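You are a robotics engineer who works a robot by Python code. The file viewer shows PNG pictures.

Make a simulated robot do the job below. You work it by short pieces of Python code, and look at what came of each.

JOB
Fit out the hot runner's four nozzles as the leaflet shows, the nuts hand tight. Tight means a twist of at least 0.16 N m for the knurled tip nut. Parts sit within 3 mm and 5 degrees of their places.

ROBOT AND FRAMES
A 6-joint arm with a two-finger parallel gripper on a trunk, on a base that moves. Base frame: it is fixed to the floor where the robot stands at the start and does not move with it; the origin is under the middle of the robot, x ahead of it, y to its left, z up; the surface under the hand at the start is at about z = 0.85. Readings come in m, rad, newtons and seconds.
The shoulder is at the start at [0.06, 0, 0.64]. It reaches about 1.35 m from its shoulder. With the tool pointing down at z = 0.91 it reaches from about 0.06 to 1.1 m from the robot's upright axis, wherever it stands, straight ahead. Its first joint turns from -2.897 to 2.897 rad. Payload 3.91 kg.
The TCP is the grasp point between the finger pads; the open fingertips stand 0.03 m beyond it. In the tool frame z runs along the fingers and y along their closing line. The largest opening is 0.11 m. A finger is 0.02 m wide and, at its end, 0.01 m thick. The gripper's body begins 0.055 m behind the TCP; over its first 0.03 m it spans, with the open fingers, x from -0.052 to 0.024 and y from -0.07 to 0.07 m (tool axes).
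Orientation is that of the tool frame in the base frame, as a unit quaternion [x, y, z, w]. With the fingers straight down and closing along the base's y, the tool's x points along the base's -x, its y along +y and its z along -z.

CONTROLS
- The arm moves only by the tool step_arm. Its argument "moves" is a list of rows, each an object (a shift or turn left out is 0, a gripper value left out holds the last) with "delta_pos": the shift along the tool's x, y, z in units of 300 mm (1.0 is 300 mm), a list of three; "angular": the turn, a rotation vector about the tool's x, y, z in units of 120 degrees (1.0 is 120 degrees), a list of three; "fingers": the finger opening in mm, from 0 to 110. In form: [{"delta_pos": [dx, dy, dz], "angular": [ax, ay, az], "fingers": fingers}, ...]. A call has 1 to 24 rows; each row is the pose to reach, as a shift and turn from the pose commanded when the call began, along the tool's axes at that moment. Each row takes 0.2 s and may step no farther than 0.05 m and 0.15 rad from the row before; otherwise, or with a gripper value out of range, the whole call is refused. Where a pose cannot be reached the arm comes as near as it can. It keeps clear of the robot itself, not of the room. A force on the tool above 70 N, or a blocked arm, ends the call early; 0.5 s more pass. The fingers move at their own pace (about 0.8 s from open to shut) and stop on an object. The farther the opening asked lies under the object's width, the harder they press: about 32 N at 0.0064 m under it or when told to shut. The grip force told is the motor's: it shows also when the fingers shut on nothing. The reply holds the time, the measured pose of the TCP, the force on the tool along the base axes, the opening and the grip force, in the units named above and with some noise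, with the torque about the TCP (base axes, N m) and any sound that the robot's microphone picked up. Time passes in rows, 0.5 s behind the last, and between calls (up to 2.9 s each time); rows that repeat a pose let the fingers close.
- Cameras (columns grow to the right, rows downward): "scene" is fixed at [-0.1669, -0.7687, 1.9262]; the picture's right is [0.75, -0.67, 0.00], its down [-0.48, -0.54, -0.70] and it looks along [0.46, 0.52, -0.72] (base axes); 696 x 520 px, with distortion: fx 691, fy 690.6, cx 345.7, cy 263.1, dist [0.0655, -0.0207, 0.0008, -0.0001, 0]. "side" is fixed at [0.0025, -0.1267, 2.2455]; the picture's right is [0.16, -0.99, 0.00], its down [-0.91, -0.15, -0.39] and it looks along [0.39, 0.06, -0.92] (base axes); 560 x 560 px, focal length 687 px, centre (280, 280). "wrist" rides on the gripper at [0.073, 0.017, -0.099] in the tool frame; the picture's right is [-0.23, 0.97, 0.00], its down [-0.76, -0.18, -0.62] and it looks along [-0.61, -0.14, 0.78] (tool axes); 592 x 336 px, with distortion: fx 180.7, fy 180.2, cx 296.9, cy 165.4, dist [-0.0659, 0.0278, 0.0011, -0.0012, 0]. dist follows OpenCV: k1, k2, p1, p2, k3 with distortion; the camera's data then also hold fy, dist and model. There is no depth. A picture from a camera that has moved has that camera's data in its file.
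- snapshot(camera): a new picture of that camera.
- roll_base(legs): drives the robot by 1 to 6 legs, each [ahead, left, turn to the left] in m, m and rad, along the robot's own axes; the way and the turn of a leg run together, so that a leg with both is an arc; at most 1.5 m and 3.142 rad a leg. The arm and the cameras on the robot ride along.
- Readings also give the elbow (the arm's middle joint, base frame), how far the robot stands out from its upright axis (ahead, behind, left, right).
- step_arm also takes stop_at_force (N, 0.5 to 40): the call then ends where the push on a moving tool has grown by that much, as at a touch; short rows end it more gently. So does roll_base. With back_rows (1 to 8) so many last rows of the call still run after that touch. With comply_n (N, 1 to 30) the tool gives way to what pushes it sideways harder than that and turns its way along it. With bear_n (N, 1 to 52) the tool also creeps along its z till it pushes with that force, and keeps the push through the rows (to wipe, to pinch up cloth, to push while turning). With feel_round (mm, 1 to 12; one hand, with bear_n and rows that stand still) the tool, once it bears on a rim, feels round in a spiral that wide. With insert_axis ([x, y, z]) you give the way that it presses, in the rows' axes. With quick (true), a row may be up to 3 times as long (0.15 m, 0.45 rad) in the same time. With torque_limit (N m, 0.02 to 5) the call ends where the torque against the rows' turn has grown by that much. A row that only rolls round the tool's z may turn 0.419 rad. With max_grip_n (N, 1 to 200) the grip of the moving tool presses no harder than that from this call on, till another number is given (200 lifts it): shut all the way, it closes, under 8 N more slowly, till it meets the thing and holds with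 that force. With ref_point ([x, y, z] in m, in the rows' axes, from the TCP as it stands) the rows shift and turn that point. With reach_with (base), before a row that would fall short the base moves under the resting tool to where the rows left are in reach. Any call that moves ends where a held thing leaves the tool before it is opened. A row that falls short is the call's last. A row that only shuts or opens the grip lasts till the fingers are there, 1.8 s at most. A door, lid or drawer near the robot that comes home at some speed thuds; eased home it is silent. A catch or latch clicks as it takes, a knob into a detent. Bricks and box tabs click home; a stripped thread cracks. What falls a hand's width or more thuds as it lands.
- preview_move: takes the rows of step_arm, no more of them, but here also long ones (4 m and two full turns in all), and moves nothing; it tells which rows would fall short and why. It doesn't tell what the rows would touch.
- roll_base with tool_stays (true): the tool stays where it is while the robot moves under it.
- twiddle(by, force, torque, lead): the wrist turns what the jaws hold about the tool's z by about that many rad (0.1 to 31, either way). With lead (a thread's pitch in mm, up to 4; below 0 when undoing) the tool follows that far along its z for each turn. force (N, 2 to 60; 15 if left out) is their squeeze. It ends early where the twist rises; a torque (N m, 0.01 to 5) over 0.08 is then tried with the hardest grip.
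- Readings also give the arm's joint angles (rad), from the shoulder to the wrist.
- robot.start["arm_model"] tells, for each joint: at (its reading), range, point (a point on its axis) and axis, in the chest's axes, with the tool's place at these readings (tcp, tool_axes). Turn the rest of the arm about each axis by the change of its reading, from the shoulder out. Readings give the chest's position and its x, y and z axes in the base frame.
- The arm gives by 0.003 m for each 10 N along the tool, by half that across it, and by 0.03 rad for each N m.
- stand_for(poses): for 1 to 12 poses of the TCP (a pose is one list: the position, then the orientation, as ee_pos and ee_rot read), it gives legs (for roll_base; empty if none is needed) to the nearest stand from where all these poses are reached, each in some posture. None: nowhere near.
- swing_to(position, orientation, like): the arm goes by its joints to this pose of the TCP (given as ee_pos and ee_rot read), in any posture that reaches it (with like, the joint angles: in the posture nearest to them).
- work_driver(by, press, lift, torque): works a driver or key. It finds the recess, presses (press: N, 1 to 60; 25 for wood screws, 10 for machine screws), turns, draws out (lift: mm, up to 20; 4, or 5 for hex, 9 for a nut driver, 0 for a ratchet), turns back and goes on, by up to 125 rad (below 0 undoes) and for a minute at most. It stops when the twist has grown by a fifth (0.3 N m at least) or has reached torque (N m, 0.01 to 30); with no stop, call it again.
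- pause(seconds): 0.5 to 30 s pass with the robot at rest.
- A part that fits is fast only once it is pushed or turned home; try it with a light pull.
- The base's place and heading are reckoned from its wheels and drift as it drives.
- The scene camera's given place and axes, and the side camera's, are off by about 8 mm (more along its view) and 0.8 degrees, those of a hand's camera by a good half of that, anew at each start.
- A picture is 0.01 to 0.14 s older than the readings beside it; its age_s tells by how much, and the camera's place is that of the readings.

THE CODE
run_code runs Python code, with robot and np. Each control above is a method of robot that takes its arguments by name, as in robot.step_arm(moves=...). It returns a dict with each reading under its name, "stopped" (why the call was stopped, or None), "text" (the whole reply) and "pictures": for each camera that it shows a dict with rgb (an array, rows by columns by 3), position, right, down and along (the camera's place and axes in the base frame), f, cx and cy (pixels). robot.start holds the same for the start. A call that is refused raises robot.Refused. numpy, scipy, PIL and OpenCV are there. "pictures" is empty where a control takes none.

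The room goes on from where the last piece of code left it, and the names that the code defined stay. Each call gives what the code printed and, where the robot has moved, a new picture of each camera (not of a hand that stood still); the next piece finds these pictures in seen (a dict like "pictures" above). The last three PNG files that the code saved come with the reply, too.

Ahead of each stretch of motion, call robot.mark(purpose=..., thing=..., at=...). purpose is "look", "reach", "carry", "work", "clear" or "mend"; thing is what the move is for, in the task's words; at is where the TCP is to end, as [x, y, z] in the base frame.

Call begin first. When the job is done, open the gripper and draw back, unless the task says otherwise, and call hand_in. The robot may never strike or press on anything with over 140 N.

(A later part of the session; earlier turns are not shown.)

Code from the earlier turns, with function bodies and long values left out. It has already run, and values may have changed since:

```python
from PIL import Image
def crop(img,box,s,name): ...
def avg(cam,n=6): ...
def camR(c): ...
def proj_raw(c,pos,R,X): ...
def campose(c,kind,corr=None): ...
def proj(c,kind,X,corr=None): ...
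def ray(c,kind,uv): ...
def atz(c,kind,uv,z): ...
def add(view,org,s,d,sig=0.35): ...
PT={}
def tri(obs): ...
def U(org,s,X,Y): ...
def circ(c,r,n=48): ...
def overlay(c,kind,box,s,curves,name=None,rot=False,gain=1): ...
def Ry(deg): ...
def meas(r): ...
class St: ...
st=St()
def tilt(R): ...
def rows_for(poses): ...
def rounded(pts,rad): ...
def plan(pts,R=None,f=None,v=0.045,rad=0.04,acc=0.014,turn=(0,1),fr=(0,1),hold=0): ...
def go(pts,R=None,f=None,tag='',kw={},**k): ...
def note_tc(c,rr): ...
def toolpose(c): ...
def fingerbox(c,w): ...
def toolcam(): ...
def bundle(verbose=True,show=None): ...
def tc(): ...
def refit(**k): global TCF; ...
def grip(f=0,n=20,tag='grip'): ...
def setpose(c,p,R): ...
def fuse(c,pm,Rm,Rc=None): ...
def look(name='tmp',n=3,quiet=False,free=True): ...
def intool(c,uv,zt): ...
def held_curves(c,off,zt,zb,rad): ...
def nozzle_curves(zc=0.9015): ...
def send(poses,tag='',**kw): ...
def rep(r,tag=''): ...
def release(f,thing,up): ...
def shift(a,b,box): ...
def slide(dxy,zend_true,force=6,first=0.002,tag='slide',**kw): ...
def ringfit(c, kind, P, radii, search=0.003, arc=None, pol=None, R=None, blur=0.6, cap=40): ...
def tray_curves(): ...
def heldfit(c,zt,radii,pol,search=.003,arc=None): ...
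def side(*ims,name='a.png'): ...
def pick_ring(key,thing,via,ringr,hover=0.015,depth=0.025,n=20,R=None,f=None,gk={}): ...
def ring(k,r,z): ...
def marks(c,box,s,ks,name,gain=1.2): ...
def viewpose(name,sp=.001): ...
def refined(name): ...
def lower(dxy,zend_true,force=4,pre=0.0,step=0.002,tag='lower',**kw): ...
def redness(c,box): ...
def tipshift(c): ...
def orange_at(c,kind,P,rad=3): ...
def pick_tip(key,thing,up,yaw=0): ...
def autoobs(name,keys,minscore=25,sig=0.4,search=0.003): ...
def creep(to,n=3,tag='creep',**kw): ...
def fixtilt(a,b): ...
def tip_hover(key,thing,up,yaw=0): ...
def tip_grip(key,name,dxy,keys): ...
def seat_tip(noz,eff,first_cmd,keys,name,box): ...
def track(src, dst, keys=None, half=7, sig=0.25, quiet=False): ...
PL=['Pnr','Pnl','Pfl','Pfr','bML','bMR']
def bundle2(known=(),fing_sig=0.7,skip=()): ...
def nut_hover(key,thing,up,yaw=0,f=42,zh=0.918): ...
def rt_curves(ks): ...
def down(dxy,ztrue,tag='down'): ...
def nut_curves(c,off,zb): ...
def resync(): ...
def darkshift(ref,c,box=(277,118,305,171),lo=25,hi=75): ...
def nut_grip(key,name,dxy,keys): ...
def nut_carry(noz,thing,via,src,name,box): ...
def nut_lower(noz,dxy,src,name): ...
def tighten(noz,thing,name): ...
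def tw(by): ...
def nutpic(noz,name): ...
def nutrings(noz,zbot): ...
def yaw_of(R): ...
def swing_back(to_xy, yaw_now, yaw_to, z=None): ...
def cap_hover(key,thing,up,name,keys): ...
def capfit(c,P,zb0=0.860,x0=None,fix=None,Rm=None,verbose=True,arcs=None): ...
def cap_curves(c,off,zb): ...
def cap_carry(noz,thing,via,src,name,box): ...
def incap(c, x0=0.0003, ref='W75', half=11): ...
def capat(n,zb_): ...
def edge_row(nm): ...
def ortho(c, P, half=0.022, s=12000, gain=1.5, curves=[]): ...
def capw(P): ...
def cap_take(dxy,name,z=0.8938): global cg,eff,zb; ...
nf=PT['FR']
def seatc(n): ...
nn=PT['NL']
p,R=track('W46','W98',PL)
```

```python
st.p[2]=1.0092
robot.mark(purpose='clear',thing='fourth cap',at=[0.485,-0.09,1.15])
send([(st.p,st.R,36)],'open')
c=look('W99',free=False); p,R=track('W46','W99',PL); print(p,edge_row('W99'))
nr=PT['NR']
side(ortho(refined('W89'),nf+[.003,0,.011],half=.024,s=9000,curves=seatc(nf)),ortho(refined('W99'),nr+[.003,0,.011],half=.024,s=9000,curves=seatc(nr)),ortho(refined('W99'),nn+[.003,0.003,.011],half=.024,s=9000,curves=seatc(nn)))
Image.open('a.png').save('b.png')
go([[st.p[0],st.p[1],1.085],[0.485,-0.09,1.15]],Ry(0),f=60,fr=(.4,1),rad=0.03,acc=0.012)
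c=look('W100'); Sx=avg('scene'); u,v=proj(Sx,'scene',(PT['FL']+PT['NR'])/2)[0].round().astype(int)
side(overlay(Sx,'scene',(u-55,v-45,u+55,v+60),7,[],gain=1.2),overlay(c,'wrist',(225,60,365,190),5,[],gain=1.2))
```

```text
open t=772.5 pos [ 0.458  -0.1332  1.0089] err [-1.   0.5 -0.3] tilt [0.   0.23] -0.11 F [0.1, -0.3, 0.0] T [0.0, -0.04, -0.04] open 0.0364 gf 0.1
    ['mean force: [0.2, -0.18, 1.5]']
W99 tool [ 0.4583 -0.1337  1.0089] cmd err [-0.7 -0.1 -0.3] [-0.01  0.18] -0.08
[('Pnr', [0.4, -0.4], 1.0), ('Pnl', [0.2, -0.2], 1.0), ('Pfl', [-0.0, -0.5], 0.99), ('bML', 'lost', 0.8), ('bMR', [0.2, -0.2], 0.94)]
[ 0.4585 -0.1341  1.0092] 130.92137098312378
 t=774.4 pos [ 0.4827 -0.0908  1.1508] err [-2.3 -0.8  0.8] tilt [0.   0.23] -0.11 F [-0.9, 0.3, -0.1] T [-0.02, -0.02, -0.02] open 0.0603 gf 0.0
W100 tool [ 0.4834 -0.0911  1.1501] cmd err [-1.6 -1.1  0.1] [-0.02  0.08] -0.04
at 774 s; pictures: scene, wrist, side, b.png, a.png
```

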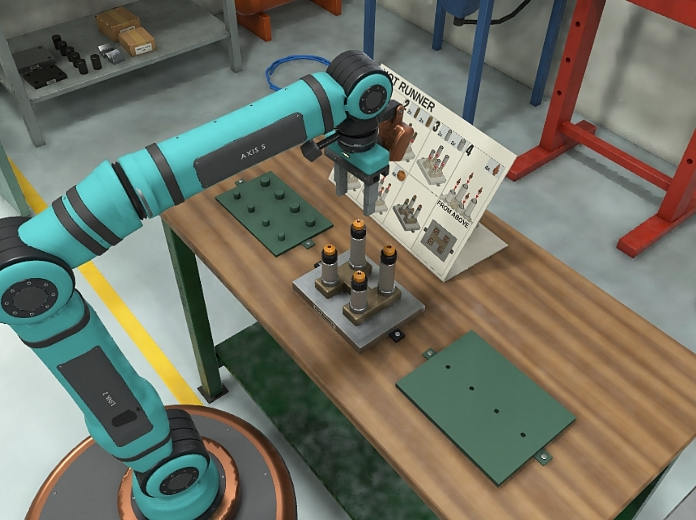

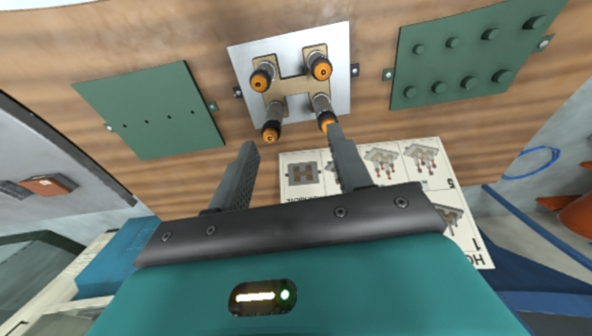

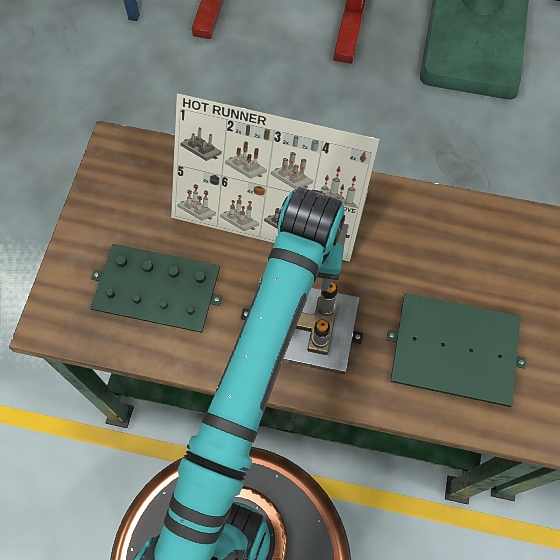

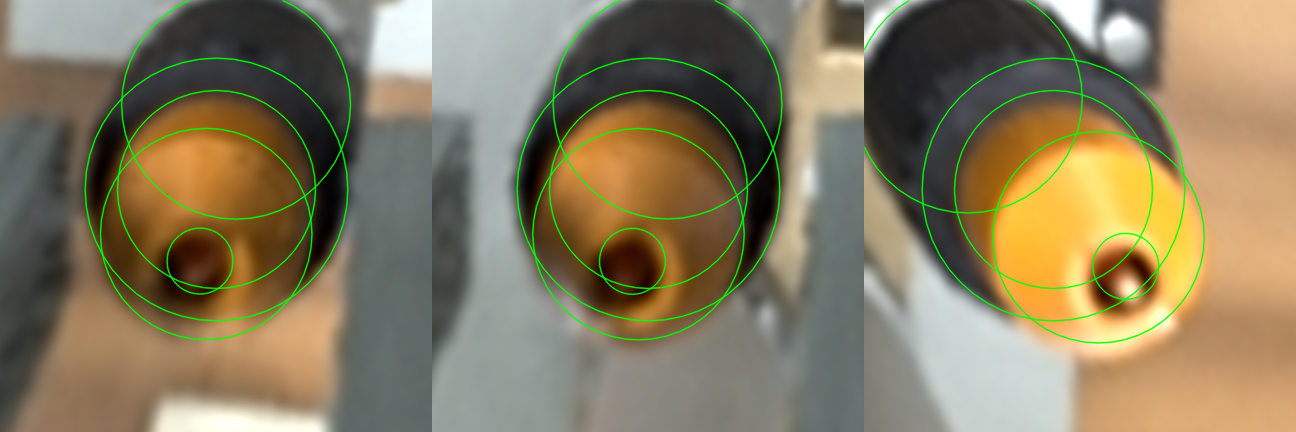

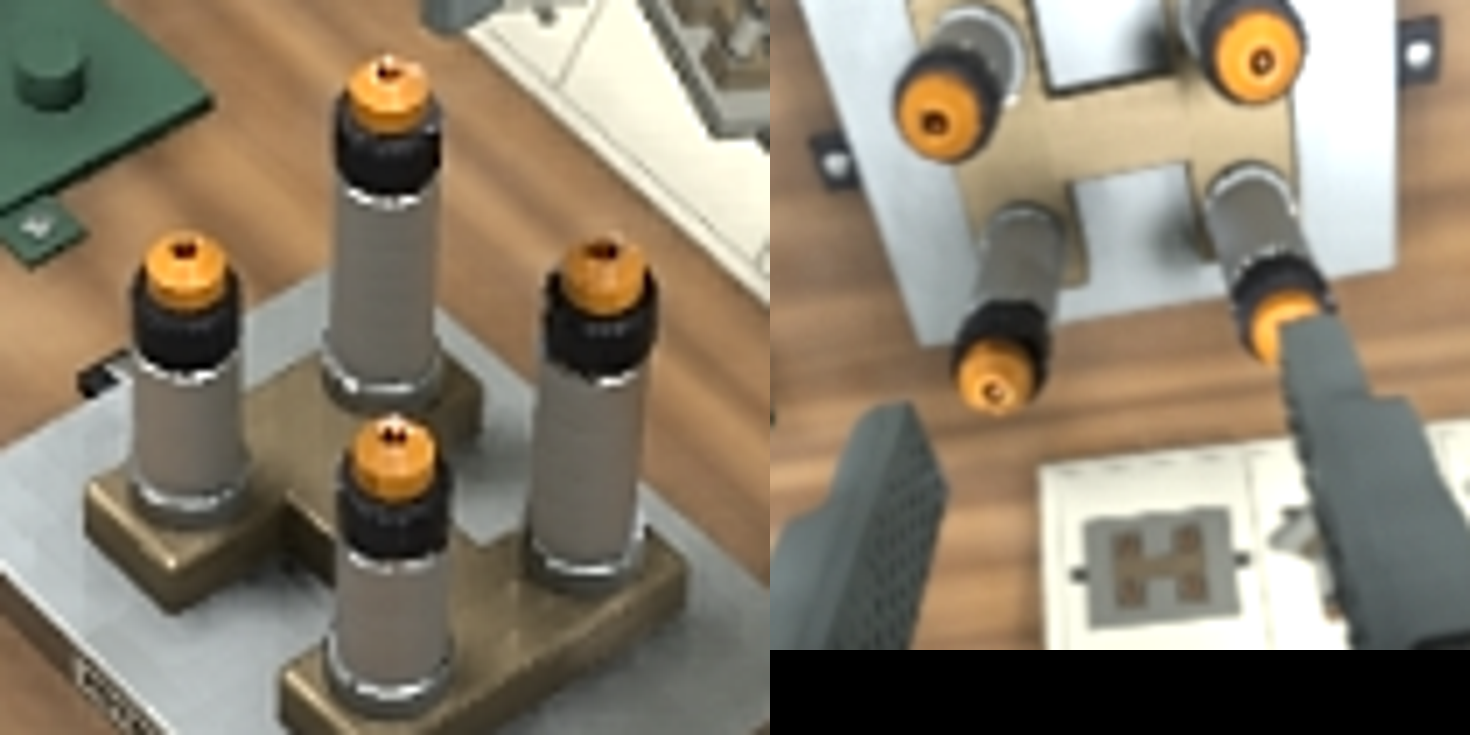

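```python
S0=robot.start['pictures']['scene']['rgb']; S1=np.clip(avg('scene')['rgb'],0,255).astype(np.uint8)
D0=robot.start['pictures']['side']['rgb']; D1=np.clip(avg('side')['rgb'],0,255).astype(np.uint8)
side(Image.fromarray(S0),Image.fromarray(S1))
Image.open('a.png').save('b.png')
side(Image.fromarray(D0),Image.fromarray(D1))
```

```text
at 774 s; pictures: b.png, a.png
```

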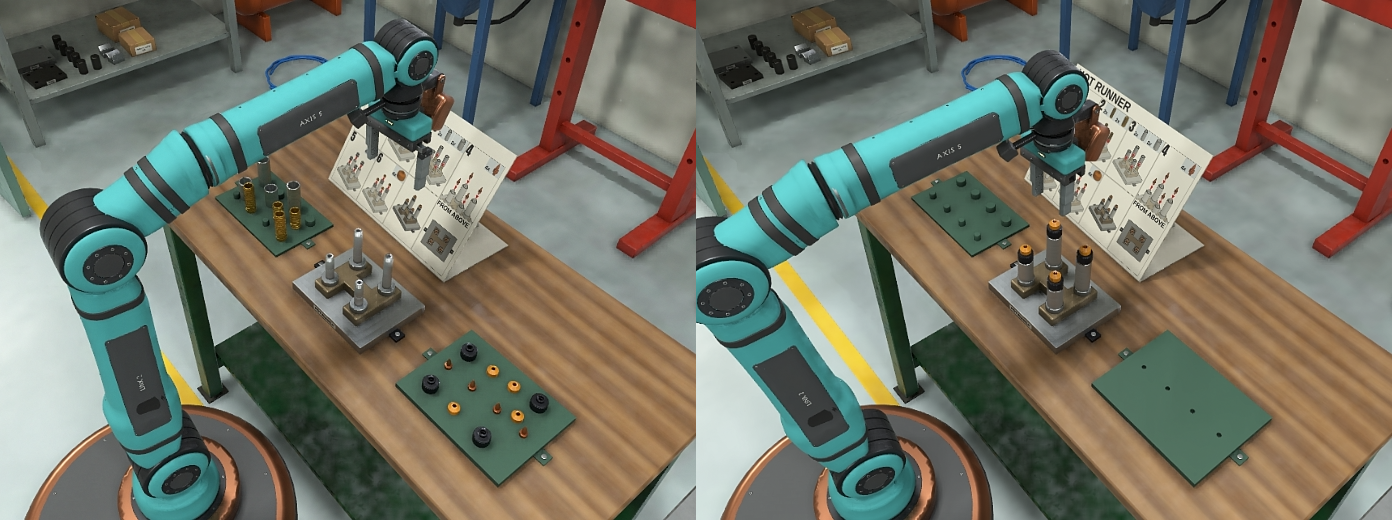

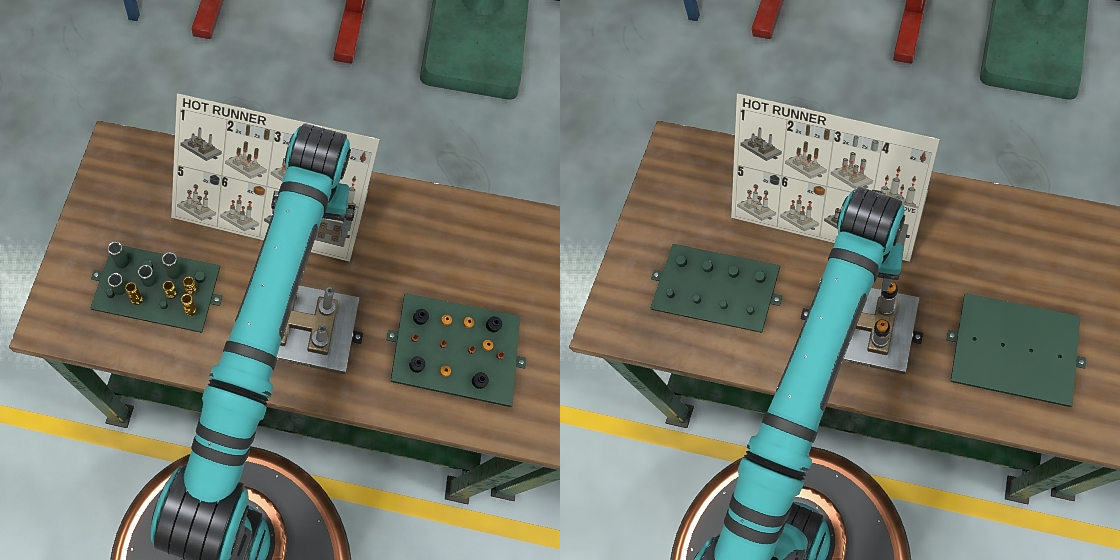

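Request:
hand_in()

```text
Handed in.
```

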